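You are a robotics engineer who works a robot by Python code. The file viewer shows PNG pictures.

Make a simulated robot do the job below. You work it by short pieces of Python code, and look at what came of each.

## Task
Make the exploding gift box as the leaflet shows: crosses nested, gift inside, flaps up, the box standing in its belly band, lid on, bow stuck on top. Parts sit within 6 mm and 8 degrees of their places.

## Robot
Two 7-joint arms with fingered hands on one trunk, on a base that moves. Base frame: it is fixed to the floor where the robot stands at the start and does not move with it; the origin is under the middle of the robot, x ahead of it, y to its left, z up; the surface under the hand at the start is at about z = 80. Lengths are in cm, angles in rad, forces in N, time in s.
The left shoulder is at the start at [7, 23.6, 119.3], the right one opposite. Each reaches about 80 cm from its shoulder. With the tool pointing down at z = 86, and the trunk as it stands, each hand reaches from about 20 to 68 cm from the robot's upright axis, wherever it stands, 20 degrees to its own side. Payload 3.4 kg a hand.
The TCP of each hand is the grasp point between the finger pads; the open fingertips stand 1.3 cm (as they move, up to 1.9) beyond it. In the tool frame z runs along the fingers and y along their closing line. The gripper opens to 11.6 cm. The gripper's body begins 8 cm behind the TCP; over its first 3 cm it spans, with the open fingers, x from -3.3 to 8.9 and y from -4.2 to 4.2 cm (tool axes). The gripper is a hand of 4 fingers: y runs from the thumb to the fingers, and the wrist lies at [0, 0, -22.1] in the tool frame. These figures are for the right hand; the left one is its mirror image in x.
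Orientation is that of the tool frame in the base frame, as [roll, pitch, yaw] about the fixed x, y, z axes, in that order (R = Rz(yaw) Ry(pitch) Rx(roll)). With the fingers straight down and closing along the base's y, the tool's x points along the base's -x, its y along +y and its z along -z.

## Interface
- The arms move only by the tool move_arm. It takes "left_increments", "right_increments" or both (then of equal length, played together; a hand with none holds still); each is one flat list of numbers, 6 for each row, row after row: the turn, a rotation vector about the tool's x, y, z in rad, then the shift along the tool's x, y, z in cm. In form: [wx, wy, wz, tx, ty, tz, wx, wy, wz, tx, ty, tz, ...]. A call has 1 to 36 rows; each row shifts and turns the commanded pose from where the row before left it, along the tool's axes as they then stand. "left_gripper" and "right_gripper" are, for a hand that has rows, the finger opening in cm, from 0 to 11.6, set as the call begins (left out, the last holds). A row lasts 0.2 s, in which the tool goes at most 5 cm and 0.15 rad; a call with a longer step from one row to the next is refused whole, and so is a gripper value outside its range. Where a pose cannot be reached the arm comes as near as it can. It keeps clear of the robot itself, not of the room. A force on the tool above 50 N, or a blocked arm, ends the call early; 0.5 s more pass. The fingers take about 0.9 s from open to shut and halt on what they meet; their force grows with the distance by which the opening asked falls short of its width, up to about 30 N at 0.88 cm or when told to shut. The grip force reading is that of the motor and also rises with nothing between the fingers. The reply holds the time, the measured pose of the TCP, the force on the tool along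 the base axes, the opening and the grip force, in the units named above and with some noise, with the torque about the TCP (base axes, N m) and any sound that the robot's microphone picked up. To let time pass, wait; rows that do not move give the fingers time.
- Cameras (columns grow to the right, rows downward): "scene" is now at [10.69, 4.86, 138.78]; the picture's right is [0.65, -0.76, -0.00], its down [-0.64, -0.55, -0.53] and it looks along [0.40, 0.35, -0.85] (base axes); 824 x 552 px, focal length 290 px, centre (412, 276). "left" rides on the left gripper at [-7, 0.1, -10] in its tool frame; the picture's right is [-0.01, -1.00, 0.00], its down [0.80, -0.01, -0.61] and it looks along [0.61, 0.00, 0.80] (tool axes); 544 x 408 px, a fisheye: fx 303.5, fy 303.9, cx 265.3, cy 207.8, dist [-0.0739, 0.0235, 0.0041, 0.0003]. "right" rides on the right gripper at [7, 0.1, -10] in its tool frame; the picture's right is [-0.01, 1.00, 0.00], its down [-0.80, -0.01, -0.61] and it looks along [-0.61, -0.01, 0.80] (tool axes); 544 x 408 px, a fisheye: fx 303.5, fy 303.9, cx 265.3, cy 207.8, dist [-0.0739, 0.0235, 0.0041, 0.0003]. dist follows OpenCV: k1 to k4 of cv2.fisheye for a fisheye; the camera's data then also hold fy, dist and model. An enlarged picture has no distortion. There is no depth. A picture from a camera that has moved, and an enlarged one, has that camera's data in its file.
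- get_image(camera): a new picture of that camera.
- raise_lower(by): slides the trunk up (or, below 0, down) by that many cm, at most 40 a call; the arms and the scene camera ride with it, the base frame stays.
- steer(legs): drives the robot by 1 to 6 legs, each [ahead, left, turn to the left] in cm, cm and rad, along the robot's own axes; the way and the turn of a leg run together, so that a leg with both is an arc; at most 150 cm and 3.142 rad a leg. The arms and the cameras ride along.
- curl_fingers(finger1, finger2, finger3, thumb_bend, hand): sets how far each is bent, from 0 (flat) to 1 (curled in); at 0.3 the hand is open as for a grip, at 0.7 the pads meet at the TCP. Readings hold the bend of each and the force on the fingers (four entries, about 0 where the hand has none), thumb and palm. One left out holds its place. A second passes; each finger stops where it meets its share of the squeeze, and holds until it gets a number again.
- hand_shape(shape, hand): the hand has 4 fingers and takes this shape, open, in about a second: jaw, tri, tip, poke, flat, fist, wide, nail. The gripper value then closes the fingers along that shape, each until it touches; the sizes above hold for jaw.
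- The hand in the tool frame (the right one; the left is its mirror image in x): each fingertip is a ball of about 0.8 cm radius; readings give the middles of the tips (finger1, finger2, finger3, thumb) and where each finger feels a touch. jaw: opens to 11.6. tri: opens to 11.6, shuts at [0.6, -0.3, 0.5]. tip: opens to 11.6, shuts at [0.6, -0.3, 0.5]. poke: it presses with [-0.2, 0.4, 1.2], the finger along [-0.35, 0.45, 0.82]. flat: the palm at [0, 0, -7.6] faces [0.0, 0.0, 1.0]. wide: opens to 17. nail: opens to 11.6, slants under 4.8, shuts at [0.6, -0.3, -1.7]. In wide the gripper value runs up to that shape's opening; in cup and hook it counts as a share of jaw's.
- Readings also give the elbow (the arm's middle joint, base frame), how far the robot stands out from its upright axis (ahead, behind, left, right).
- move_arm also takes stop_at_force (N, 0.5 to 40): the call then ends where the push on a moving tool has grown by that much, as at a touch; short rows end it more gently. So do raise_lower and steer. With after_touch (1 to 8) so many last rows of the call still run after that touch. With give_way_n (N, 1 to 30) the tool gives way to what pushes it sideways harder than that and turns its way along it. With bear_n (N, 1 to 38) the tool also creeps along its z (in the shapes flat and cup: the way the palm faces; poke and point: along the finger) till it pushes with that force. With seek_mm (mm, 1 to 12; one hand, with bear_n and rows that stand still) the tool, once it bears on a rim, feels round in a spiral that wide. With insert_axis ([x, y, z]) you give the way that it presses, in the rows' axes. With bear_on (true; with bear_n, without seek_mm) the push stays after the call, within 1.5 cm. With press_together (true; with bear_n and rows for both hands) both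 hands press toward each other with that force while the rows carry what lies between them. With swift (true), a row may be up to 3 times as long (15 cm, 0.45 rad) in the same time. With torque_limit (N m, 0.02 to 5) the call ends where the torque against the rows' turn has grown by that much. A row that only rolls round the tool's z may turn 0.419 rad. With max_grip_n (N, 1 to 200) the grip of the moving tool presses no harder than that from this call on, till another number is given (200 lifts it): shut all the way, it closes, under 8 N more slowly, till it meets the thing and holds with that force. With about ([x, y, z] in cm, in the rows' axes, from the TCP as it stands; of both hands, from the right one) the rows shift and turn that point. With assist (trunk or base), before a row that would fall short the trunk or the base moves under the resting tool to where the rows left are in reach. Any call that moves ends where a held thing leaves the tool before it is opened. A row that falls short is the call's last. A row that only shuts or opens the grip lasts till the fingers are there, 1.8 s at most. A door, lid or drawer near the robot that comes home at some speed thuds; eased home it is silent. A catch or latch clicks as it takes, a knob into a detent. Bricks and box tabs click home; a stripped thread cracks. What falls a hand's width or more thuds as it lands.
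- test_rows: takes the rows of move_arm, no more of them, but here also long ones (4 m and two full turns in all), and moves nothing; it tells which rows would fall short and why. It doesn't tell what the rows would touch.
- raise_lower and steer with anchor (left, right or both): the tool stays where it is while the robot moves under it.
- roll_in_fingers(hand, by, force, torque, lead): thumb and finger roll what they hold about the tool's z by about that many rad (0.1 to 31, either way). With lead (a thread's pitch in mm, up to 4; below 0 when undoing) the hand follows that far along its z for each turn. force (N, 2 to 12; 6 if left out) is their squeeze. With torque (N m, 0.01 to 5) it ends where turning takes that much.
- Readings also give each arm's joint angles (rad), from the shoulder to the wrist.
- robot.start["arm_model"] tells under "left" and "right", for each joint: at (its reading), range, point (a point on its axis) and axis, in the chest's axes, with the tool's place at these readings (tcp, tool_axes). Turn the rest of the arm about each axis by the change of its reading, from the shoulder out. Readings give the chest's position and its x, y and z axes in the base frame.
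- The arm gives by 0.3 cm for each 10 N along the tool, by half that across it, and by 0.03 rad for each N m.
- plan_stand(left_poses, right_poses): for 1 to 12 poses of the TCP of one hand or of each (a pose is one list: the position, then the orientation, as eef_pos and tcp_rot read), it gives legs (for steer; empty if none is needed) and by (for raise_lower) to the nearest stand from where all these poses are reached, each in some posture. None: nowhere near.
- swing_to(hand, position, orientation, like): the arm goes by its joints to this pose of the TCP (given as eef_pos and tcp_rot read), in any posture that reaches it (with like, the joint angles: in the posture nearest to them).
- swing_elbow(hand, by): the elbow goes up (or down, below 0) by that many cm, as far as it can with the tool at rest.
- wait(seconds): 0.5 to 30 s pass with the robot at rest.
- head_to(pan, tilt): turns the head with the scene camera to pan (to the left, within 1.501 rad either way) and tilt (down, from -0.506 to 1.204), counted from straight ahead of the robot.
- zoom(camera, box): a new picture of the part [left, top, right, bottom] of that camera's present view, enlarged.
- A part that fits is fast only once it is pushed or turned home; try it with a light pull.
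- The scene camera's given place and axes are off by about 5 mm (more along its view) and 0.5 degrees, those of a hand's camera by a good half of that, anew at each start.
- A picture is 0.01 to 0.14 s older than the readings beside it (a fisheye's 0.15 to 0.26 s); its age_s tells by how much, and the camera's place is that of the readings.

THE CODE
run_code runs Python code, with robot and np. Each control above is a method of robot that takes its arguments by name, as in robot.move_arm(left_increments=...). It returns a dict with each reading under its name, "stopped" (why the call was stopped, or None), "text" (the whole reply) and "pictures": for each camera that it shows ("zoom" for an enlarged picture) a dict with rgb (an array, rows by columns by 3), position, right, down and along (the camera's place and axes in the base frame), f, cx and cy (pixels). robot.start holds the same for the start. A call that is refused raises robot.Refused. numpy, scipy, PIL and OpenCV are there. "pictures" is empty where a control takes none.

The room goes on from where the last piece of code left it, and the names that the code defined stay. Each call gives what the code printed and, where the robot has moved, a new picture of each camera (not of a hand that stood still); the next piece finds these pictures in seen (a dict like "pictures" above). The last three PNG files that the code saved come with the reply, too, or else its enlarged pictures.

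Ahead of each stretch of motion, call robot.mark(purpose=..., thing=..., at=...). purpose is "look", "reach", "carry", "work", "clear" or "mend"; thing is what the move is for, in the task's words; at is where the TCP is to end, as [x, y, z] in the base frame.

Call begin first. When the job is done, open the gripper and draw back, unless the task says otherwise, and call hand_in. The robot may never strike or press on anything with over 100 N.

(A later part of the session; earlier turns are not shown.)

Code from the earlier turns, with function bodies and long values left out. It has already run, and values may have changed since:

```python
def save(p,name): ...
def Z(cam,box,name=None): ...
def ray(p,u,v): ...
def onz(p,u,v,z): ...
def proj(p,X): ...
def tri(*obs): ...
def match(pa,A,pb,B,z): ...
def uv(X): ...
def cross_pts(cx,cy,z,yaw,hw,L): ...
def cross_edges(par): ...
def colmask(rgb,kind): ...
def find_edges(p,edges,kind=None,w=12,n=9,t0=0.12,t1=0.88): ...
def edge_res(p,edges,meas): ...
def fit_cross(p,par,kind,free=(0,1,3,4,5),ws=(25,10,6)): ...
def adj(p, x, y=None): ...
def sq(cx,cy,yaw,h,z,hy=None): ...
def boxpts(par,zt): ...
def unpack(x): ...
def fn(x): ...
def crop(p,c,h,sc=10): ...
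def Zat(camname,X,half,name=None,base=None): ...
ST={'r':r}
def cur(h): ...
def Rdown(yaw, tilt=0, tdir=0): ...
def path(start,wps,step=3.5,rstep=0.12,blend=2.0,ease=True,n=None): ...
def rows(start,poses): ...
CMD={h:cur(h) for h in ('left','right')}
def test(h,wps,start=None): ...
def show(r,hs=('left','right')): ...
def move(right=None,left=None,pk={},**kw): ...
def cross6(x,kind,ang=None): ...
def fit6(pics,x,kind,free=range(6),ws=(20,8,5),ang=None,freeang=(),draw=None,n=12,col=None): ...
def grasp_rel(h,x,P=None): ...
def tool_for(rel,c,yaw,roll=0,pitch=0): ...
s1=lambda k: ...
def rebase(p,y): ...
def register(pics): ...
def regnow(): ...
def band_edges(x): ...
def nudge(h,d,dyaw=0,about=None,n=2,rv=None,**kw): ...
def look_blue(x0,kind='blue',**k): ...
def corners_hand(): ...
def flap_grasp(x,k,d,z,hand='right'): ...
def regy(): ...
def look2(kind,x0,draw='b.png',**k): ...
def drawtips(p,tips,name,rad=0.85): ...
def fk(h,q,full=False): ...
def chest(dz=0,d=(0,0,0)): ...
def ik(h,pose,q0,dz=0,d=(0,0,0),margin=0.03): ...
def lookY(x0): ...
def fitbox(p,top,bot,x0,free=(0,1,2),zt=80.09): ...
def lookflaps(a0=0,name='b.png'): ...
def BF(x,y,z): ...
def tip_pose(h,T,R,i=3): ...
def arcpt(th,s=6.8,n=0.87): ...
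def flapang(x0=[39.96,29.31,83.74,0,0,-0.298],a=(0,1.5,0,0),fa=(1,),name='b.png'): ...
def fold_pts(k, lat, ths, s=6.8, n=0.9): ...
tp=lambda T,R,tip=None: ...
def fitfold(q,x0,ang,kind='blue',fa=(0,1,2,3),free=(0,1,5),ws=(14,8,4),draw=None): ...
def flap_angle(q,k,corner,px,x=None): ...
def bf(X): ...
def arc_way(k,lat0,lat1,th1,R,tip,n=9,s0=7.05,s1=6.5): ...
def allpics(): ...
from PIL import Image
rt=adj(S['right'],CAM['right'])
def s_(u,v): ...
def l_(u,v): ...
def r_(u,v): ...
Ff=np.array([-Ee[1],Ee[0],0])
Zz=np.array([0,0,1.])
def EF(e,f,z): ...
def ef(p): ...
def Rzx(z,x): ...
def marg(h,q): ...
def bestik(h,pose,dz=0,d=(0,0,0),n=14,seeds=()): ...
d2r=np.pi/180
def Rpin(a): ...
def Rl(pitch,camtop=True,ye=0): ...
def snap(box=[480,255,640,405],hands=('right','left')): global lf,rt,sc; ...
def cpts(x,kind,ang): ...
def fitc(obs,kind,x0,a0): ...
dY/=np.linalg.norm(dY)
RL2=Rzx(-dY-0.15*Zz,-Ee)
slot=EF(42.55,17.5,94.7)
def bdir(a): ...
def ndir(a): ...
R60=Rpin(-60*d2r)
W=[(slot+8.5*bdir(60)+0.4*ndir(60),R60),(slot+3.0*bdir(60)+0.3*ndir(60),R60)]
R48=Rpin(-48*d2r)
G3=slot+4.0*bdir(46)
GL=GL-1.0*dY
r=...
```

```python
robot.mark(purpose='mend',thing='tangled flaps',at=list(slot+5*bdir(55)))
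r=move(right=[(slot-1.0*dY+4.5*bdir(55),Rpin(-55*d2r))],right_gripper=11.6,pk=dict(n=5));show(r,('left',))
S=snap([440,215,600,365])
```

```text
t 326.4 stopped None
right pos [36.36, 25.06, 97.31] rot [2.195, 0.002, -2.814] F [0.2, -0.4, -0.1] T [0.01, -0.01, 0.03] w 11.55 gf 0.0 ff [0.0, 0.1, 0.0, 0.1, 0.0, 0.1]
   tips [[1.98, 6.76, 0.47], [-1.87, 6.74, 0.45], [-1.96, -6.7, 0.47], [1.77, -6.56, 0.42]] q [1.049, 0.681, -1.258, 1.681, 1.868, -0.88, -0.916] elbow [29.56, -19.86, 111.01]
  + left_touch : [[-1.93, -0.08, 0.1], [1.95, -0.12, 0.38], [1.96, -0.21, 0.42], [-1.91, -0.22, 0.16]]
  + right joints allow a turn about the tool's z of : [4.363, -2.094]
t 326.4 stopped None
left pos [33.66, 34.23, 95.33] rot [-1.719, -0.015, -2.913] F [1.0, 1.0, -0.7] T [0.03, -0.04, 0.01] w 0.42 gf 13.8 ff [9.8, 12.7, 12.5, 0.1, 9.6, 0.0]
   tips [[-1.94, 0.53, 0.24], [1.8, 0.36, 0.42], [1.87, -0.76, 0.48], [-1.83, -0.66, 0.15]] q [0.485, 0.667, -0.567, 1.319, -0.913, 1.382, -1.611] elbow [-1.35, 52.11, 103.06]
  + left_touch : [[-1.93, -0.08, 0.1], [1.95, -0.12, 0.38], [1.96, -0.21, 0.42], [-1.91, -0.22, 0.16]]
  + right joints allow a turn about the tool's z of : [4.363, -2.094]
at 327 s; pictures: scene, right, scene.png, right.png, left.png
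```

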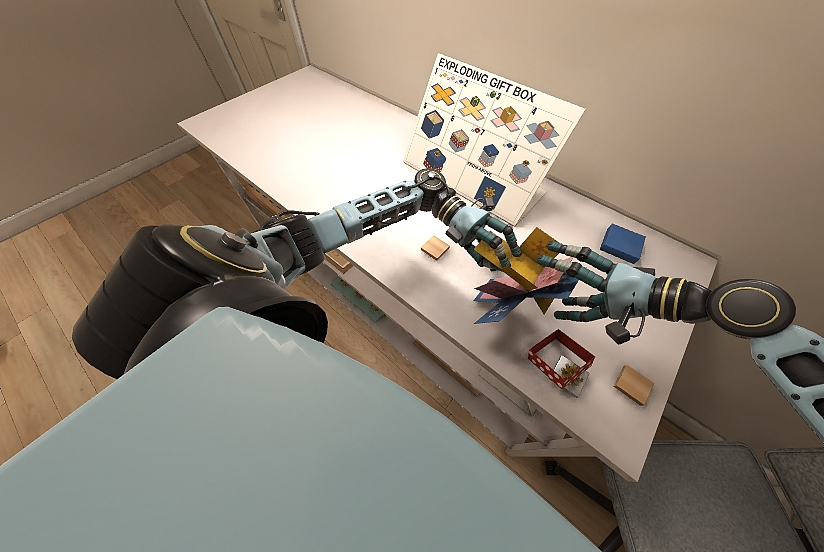

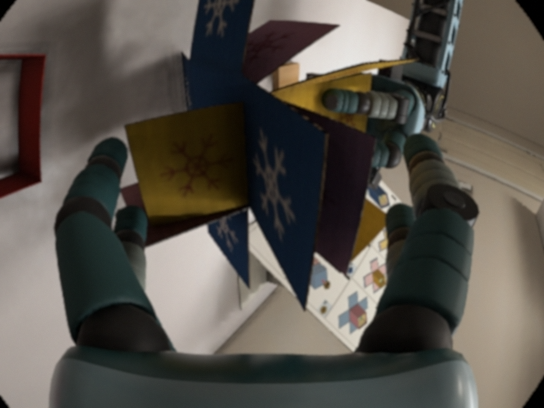

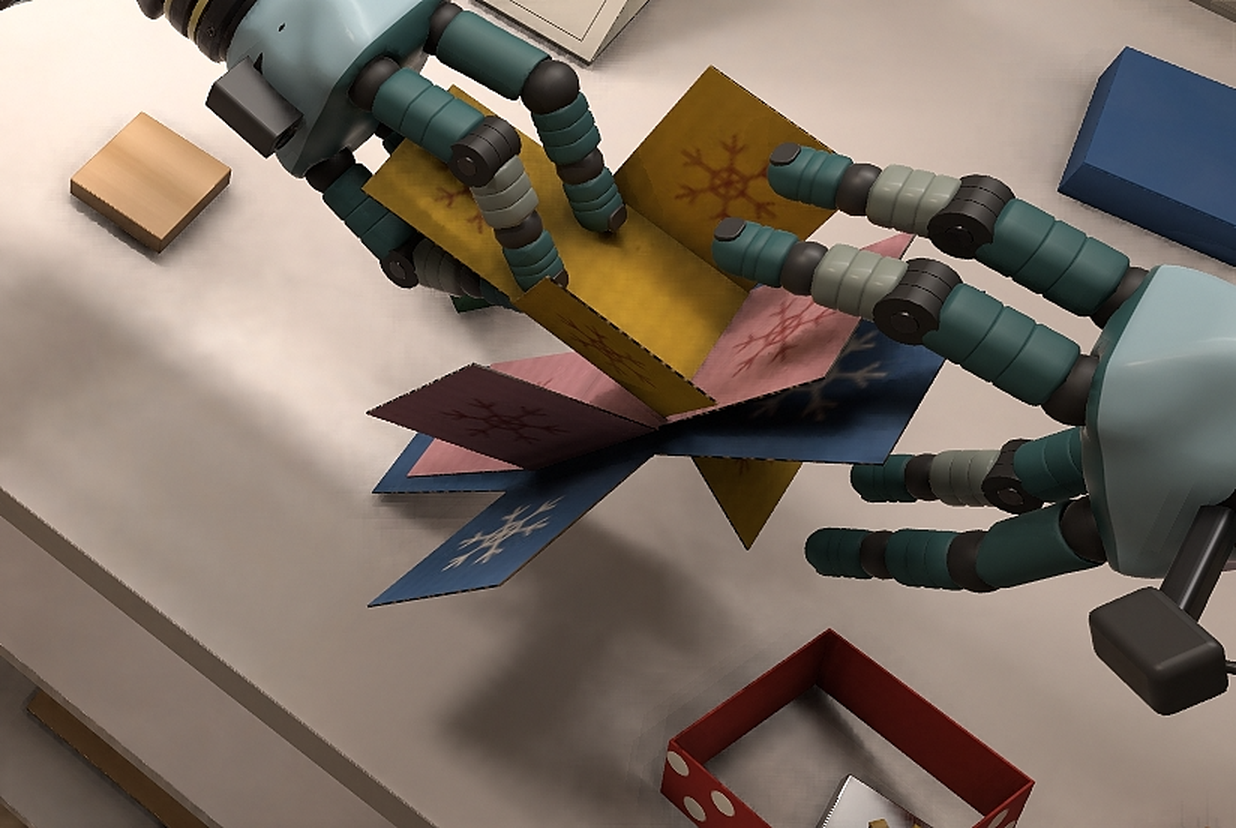

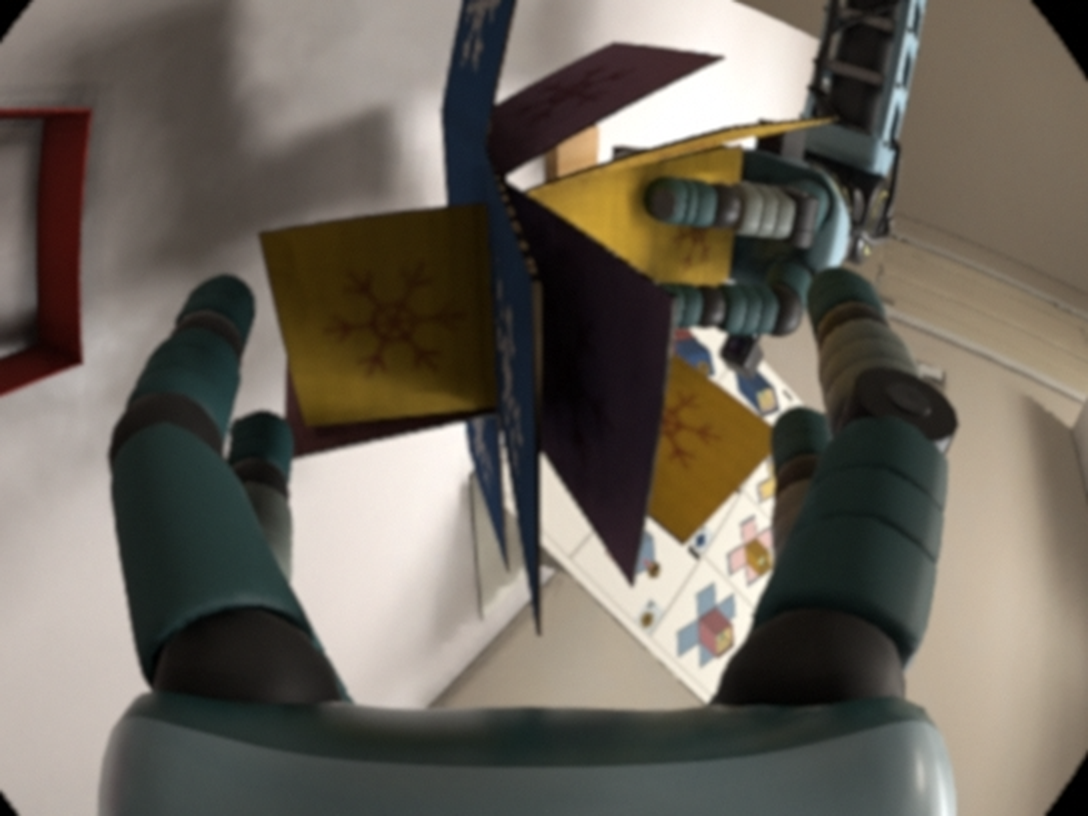

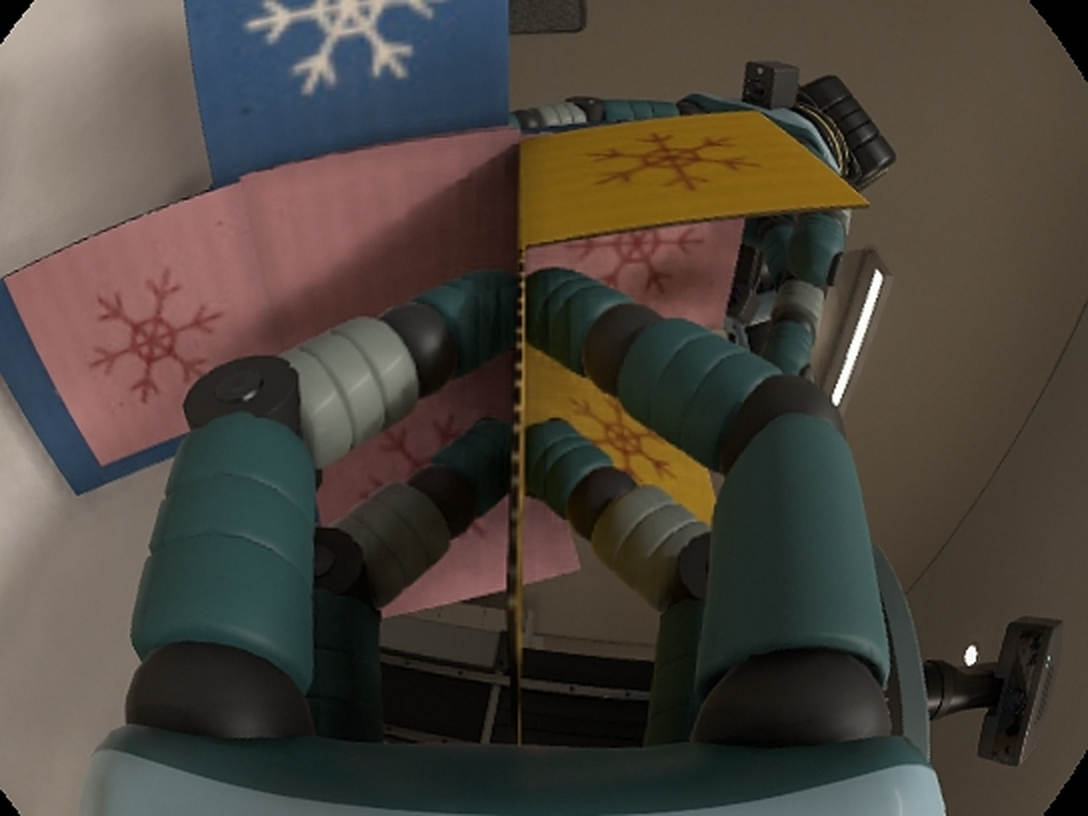

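```python
Rt=cur('right')[1]
def rr(u,v):
    d=ray(rt,(u+.5)/2-.5,(v+.5)/2-.5)
    d=np.array(d[1] if isinstance(d,tuple) else d);return Rt.T@d
def edir(a,b,ax):
    n=np.cross(rr(*a),rr(*b));d=np.cross(n,ax);d/=np.linalg.norm(d)
    if d@(rr(*b)/np.linalg.norm(rr(*b))-rr(*a)/np.linalg.norm(rr(*a)))<0:d=-d
    return d
def angs(name,edges,ax=np.array([1.,0,0])):
    print(name,{k:round(float(np.degrees(np.arctan2(edir(a,b,ax)[1],-edir(a,b,ax)[2]))),1) for k,(a,b) in edges.items()})
angs('313',{'B2b':((513,148),(832,280)),'B2d':((514,430),(712,622)),'Y2b':((510,210),(238,287)),'Y2d':((510,431),(306,515)),'B1':((513,148),(377,110))})
angs('316',{'B2b':((528,178),(847,385)),'B2d':((532,470),(688,705)),'Y2b':((523,240),(268,386)),'Y2d':((528,468),(360,623)),'B1':((525,172),(296,148))})
angs('324',{'B2b':((485,178),(850,372)),'B2d':((497,487),(680,705)),'Y2b':((480,252),(225,403)),'Y2d':((495,487),(335,641)),'B1':((485,172),(252,162))})
angs('327',{'B2b':((497,175),(539,282)),'B2d':((499,415),(540,635)),'Y2b':((486,206),(261,234)),'Y2d':((495,411),(307,425)),'P2':((508,185),(673,295))})
angs('299',{'B2b':((510,165),(362,365)),'Y2b':((447,230),(235,250)),'P2':((520,190),(727,372))})
```

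```text
313 {'B2b': 31.5, 'B2d': 33.1, 'Y2b': -55.7, 'Y2d': -56.8, 'B1': -149.2}
316 {'B2b': 24.2, 'B2d': 23.4, 'Y2b': -34.6, 'Y2d': -35.8, 'B1': -127.1}
324 {'B2b': 31.1, 'B2d': 30.8, 'Y2b': -33.8, 'Y2d': -34.0, 'B1': -119.3}
327 {'B2b': 8.2, 'B2d': 8.4, 'Y2b': -81.6, 'Y2d': -83.9, 'P2': 23.6}
299 {'B2b': -8.7, 'Y2b': -88.9, 'P2': 18.8}
at 327 s; pictures: none, as the robot has not moved
```

```python
S=snap([450,225,600,360])
r=robot.wait(seconds=0.5);ST['r']=r
print(ef(cur('right')[0]),ef(CMD['right'][0]),ef(cur('left')[0]),ef(CMD['left'][0]))
```

```text
[42.47 12.11 97.29] [42.47 12.1  97.31] [42.84 21.64 95.32] [42.9 21.9 95.4]
at 335 s; pictures: scene, scene.png, right.png, left.png
```

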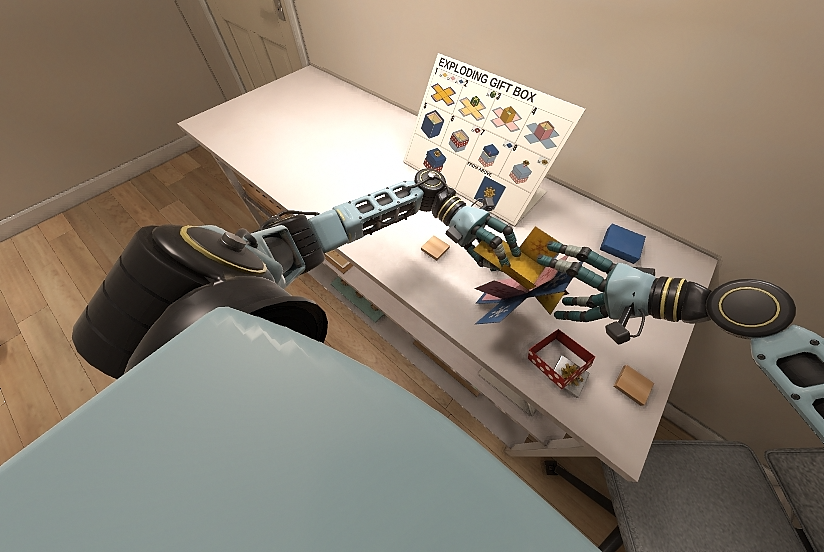

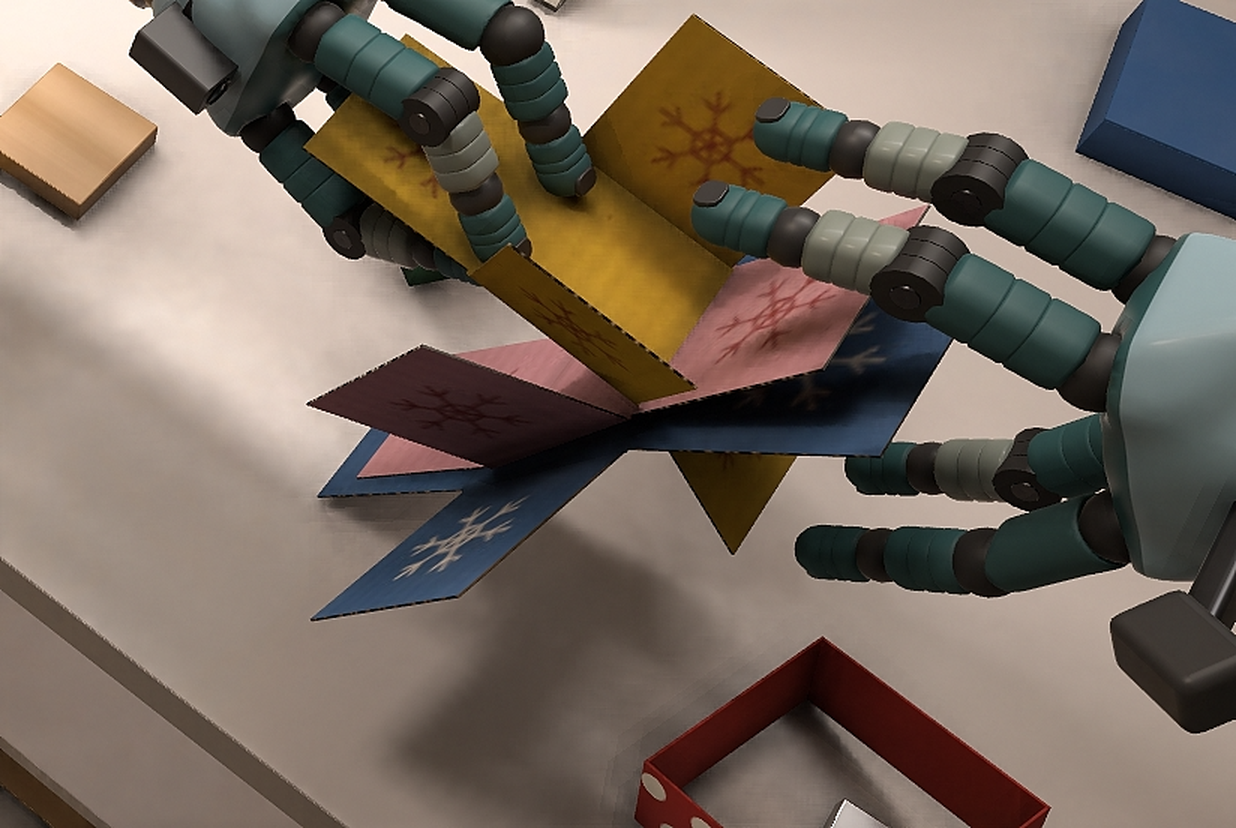

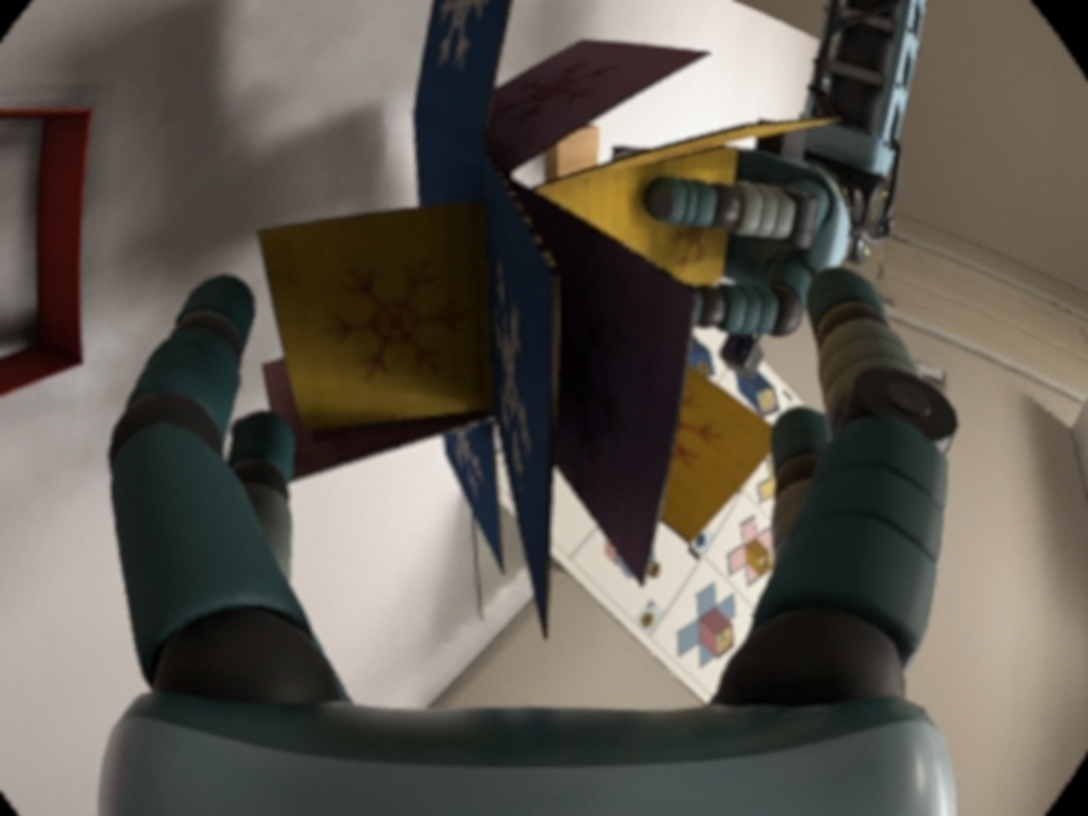

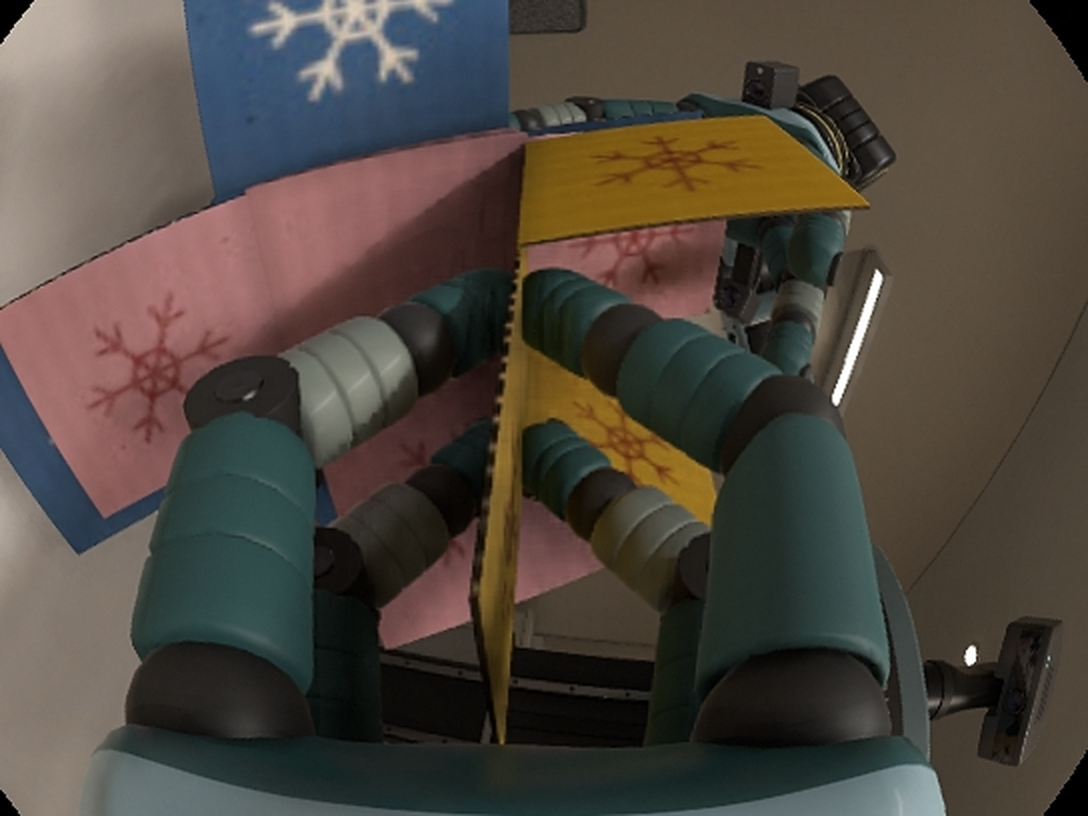

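```python
pts={'Y2 tB':[s_(733,553),r_(258,231)],'slot B':[s_(673,452),r_(483,202)],'B CB':[s_(628,448),r_(487,155)],
'B2 tB':[s_(880,456),r_(557,272)],'P2 tB':[s_(823,369),r_(693,288)],'P2 tD':[s_(929,205),r_(643,583)],'slotD':[s_(733,266),l_(526,143)]}
for k,o_ in pts.items():
    X,e=tri(*o_);print(k,ef(X),e)
CMD['right']=cur('right');CMD['left']=(GL,RL2)
p,R=CMD['right']
Rh=Rpin(-95*d2r)
WR=[(p-5.5*R[:,2],R),(EF(42.3,4.5,101),Rh)]
test('right',WR+[(EF(42.3,12,100.5),Rh)])
```

```text
Y2 tB [39.83 10.56 90.29] [0.05, 0.05]
slot B [39.31 13.88 94.53] [0.32, 0.32]
B CB [38.65 14.93 93.98] [0.07, 0.07]
B2 tB [38.7   9.73 99.52] [0.09, 0.09]
P2 tB [ 39.49  12.13 100.49] [0.04, 0.04]
P2 tD [ 46.66  12.07 100.48] [0.11, 0.11]
slotD [46.18 15.48 94.49] [0.04, 0.04]
every row is in reach
right fingertips at the last pose, as now bent (base frame): [[34.5, 24.2, 107.2], [38.1, 25.3, 107.0], [37.7, 26.6, 93.9], [34.2, 25.3, 93.9]]
at 339 s; pictures: scene
```

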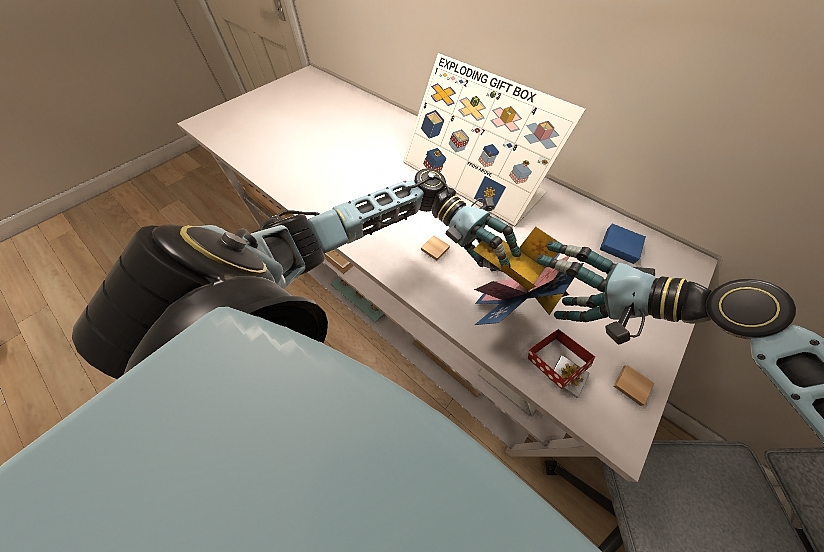

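```python
GL=EF(42.9,22.0,101.4)
robot.mark(purpose='mend',thing='tangled flaps',at=list(WR[-1][0]))
r=move(right=WR[:1],pk=dict(step=2.5))
r=move(right=WR[1:],left=[(GL,RL2)],pk=dict(step=1.5,rstep=0.1))
r=robot.move_arm(left_increments=[0]*6,left_gripper=0,max_grip_n=26);ST['r']=r;show(r,('left',))
S=snap([450,215,620,360])
```

```text
t 340.6 stopped None
right pos [37.94, 20.93, 100.49] rot [2.195, 0.002, -2.814] F [-0.9, 1.2, -0.6] T [-0.03, 0.03, 0.0] w 11.56 gf 0.1 ff [0.0, 0.0, 0.0, 0.0, 0.0, 0.1]
   tips [[1.98, 6.76, 0.47], [-1.88, 6.61, 0.45], [-1.92, -6.59, 0.55], [1.77, -6.56, 0.42]] q [1.061, 0.805, -1.182, 1.744, 1.946, -0.969, -0.942] elbow [29.07, -23.18, 112.81]
  + left_touch : [[-1.98, -0.03, 0.23], [1.89, -0.01, 0.4], [1.97, -0.07, 0.28], [-1.96, -0.08, 0.26]]
  + right joints allow a turn about the tool's z of : [4.363, -2.094]
t 343.7 stopped None
right pos [38.65, 17.83, 100.88] rot [1.48, -0.006, -2.811] F [0.1, 0.0, 0.0] T [0.02, -0.02, 0.0] w 11.56 gf 0.1 ff [0.0, 0.0, 0.1, 0.0, 0.1, 0.0]
   tips [[1.9, 6.67, 0.45], [-1.94, 6.59, 0.52], [-1.92, -6.59, 0.55], [1.77, -6.56, 0.42]] q [0.525, 0.691, -0.759, 1.466, 2.559, -1.124, -1.709] elbow [22.65, -22.88, 103.45]
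left pos [33.67, 34.42, 101.34] rot [-1.719, -0.015, -2.915] F [-0.4, -0.1, 0.1] T [-0.01, -0.01, 0.02] w 0.37 gf 14.1 ff [8.7, 13.3, 13.5, 0.0, 8.7, 0.0]
   tips [[-1.94, 0.53, 0.24], [1.89, 0.46, 0.37], [1.97, -0.63, 0.3], [-1.87, -0.67, 0.23]] q [0.517, 0.74, -0.529, 1.471, -0.88, 1.356, -1.457] elbow [-1.89, 53.72, 104.9]
  + left_touch : [[-1.85, 0.03, 0.19], [1.87, -0.02, 0.34], [1.91, -0.11, 0.33], [-2.0, -0.14, 0.38]]
  + left joints allow a turn about the tool's z of : [1.571, -4.887]
  + right joints allow a turn about the tool's z of : [4.887, -1.571]
t 344.3 stopped None
left pos [33.68, 34.43, 101.33] rot [-1.719, -0.015, -2.913] F [-0.5, 0.3, -0.3] T [0.05, 0.04, -0.03] w 0.38 gf 26.1 ff [19.3, 22.9, 22.1, 0.0, 19.2, 0.0]
   tips [[-1.94, 0.53, 0.24], [1.9, 0.39, 0.37], [1.97, -0.63, 0.3], [-1.85, -0.61, 0.17]] q [0.517, 0.74, -0.529, 1.471, -0.88, 1.356, -1.457] elbow [-1.89, 53.72, 104.9]
  + left_mean force : [0.22, 0.0, -0.17]
  + left_touch : [[-1.87, 0.03, 0.14], [1.99, 0.0, 0.39], [1.89, -0.09, 0.32], [-1.91, -0.06, 0.21]]
  + right_mean force : [-0.26, 0.08, -0.01]
  + left joints allow a turn about the tool's z of : [1.571, -4.887]
at 346 s; pictures: scene, right, left, scene.png, right.png, left.png
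```

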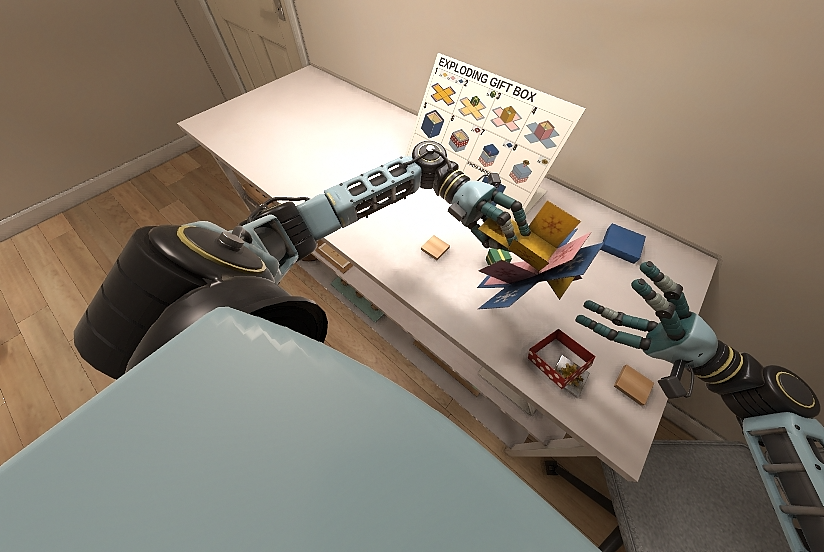

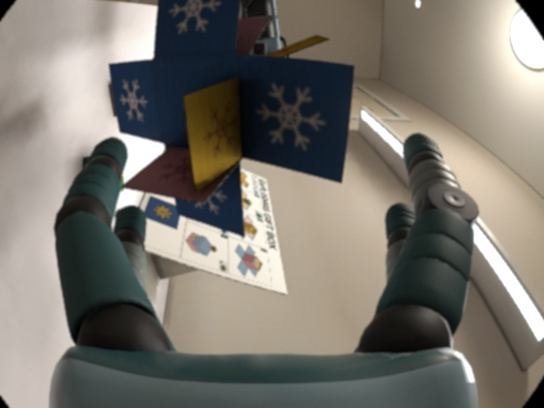

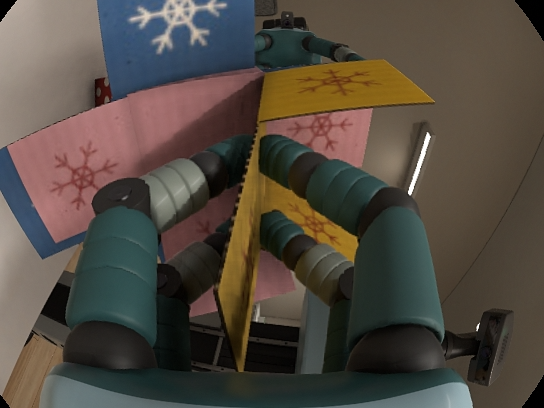

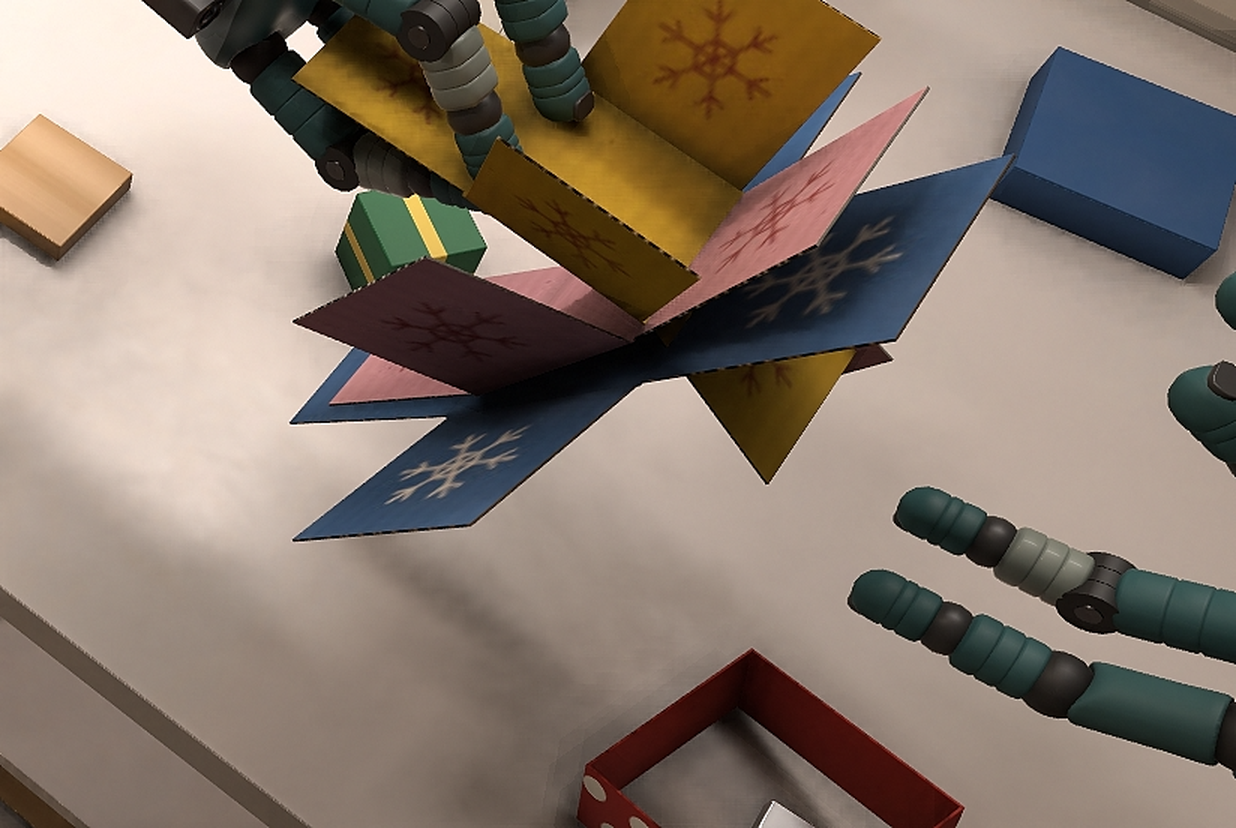

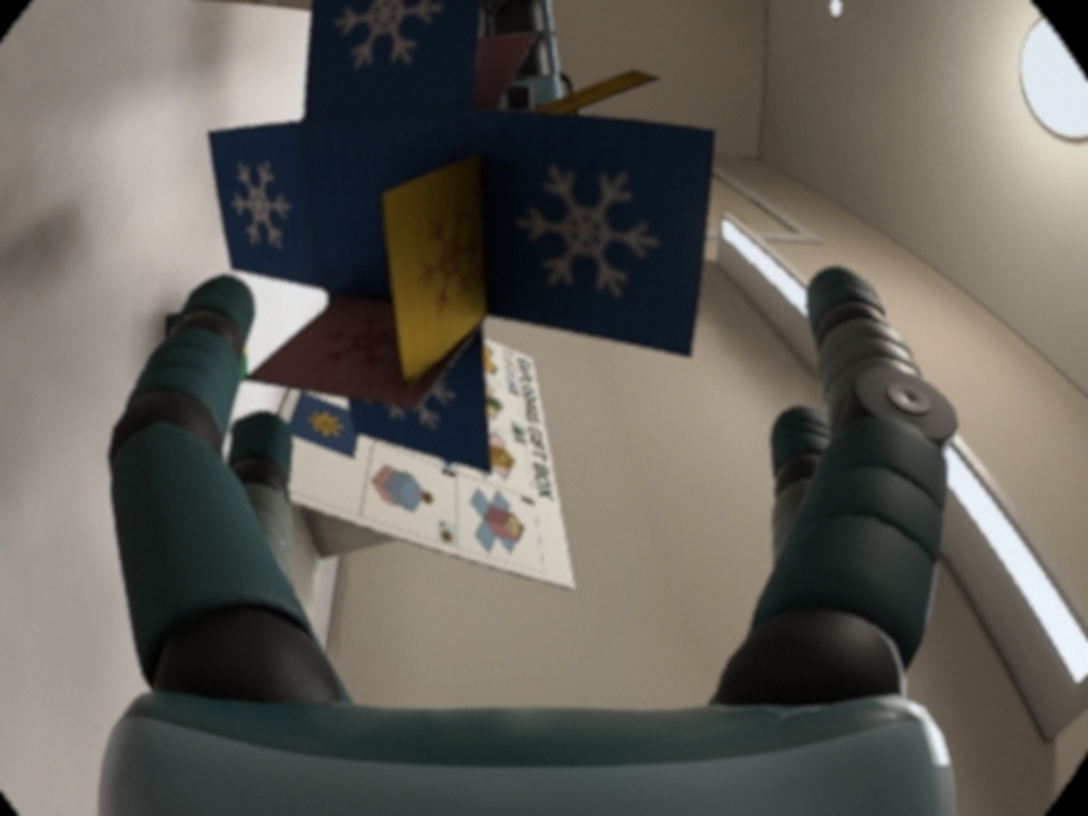

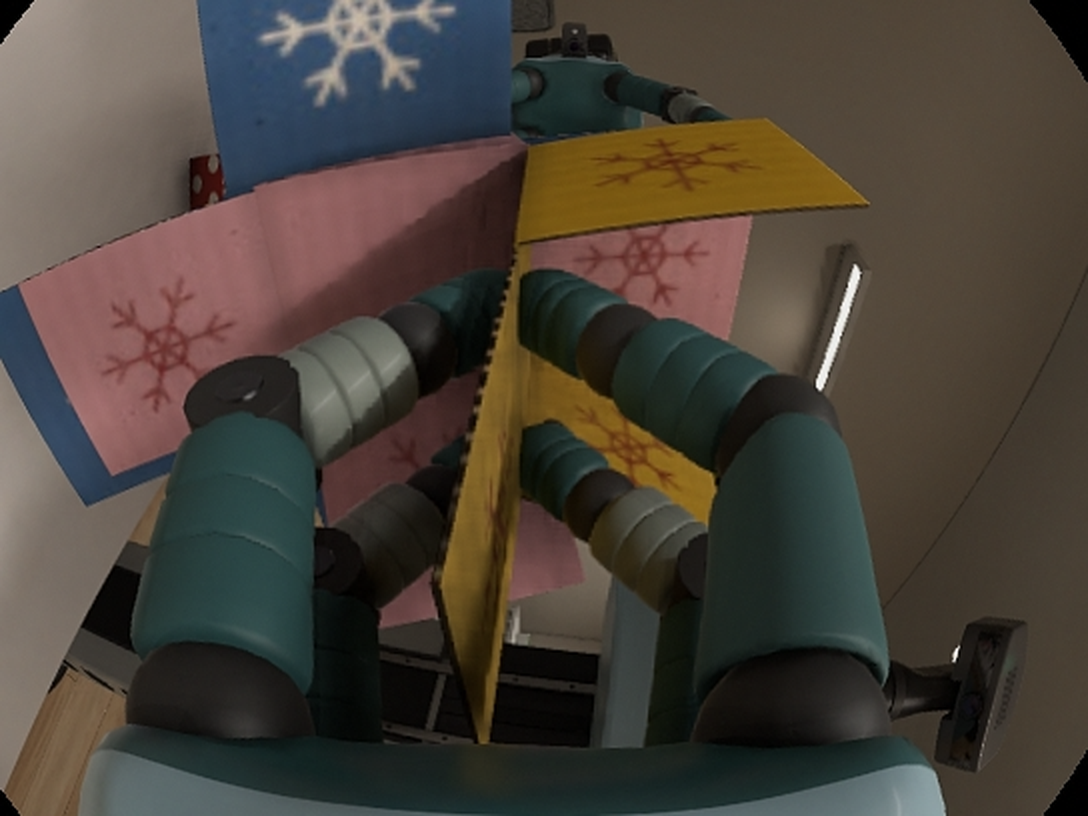

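```python
za=Z('scene',[520,255,568,295],'a.png');zb=Z('right',[170,40,290,210],'b.png');zc=Z('left',[90,40,290,150],'c.png')
ZA,ZB,ZC=za,zb,zc
```

```text
at 351 s; pictures: a.png, b.png, c.png
```

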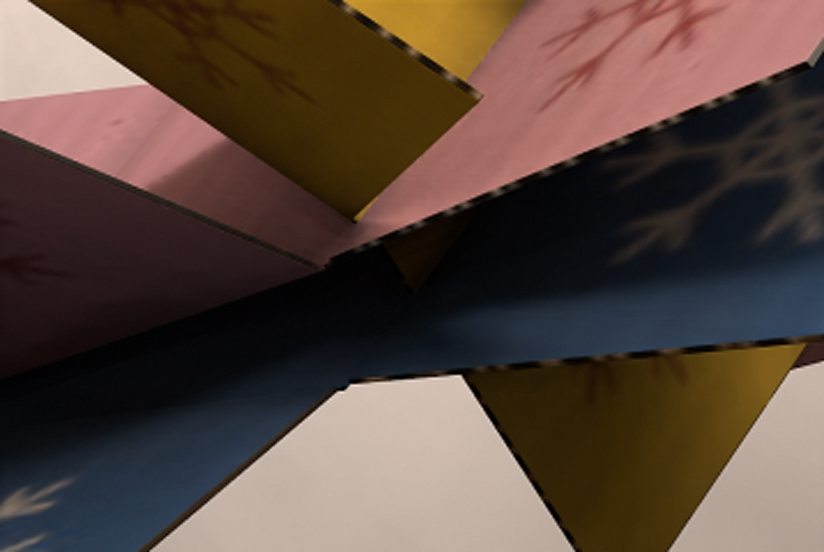

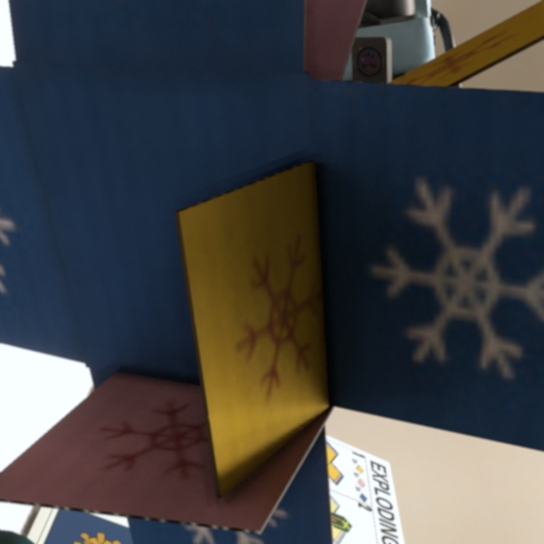

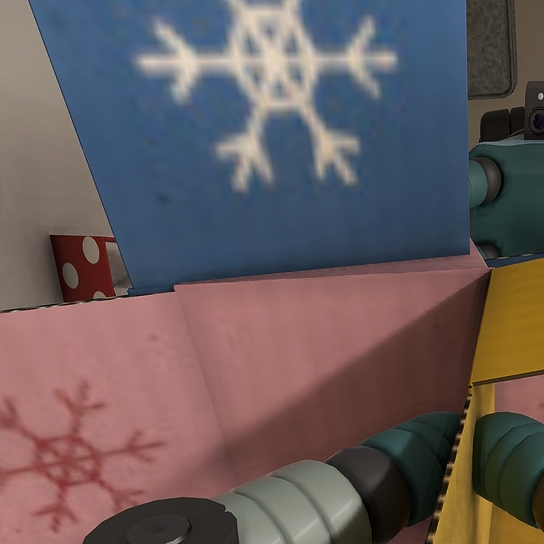

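```python
ims=[]
for i in range(4):
    r=robot.wait(seconds=4);ST['r']=r
    z=robot.zoom(camera='scene',box=[505,245,585,315])['pictures']['zoom'];ims.append(z['rgb'])
h,w=ims[0].shape[:2]
Image.fromarray(np.vstack([np.hstack(ims[:2]),np.hstack(ims[2:])])).save('a.png');print(r['clock'])
```

```text
372.3
at 373 s; pictures: scene, a.png
```

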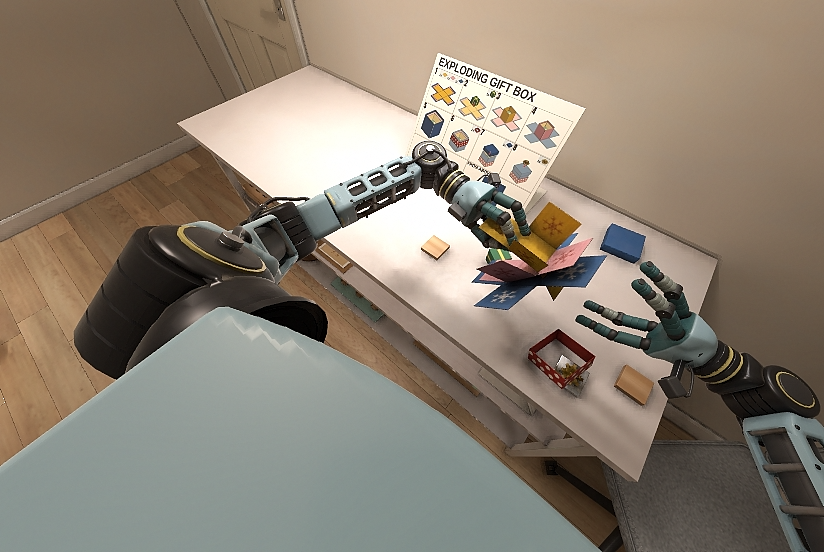

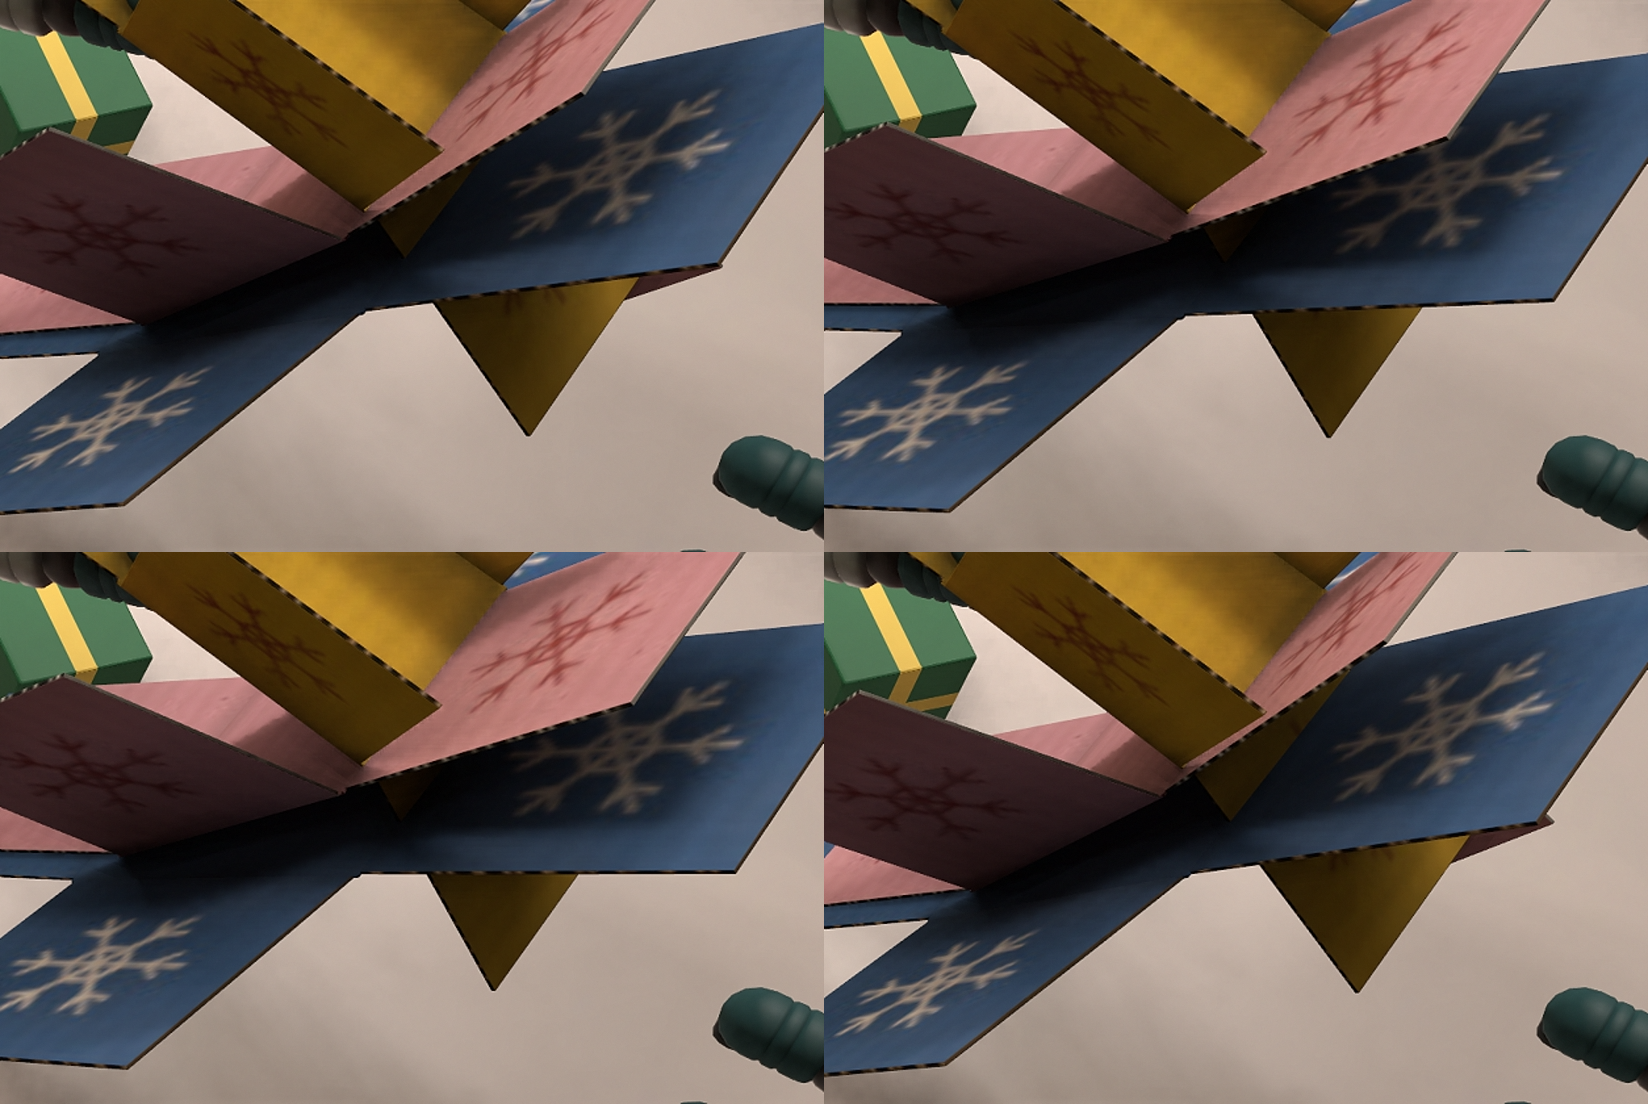

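```python
r=robot.wait(seconds=25);ST['r']=r;show(r,('left',))
za=Z('scene',[465,215,615,345],'a.png');zb=Z('right',[80,0,380,260],'b.png');zc=Z('left',[0,0,320,240],'c.png')
```

```text
t 401.9 stopped None
left pos [33.68, 34.43, 101.33] rot [-1.719, -0.015, -2.913] F [0.2, 1.0, -0.1] T [-0.02, 0.0, -0.03] w 0.45 gf 26.2 ff [19.6, 25.8, 26.1, 0.0, 19.6, 0.1]
   tips [[-1.92, 0.44, 0.23], [1.9, 0.39, 0.37], [1.97, -0.63, 0.3], [-1.85, -0.61, 0.17]] q [0.517, 0.74, -0.529, 1.471, -0.88, 1.356, -1.457] elbow [-1.89, 53.72, 104.9]
  + left_mean force : [0.0, 0.08, -0.1]
  + left_touch : [[-1.86, 0.0, 0.16], [1.96, 0.04, 0.39], [1.92, -0.05, 0.27], [-1.86, -0.18, 0.21]]
  + right_mean force : [0.0, 0.09, -0.03]
at 404 s; pictures: scene, a.png, b.png, c.png
```

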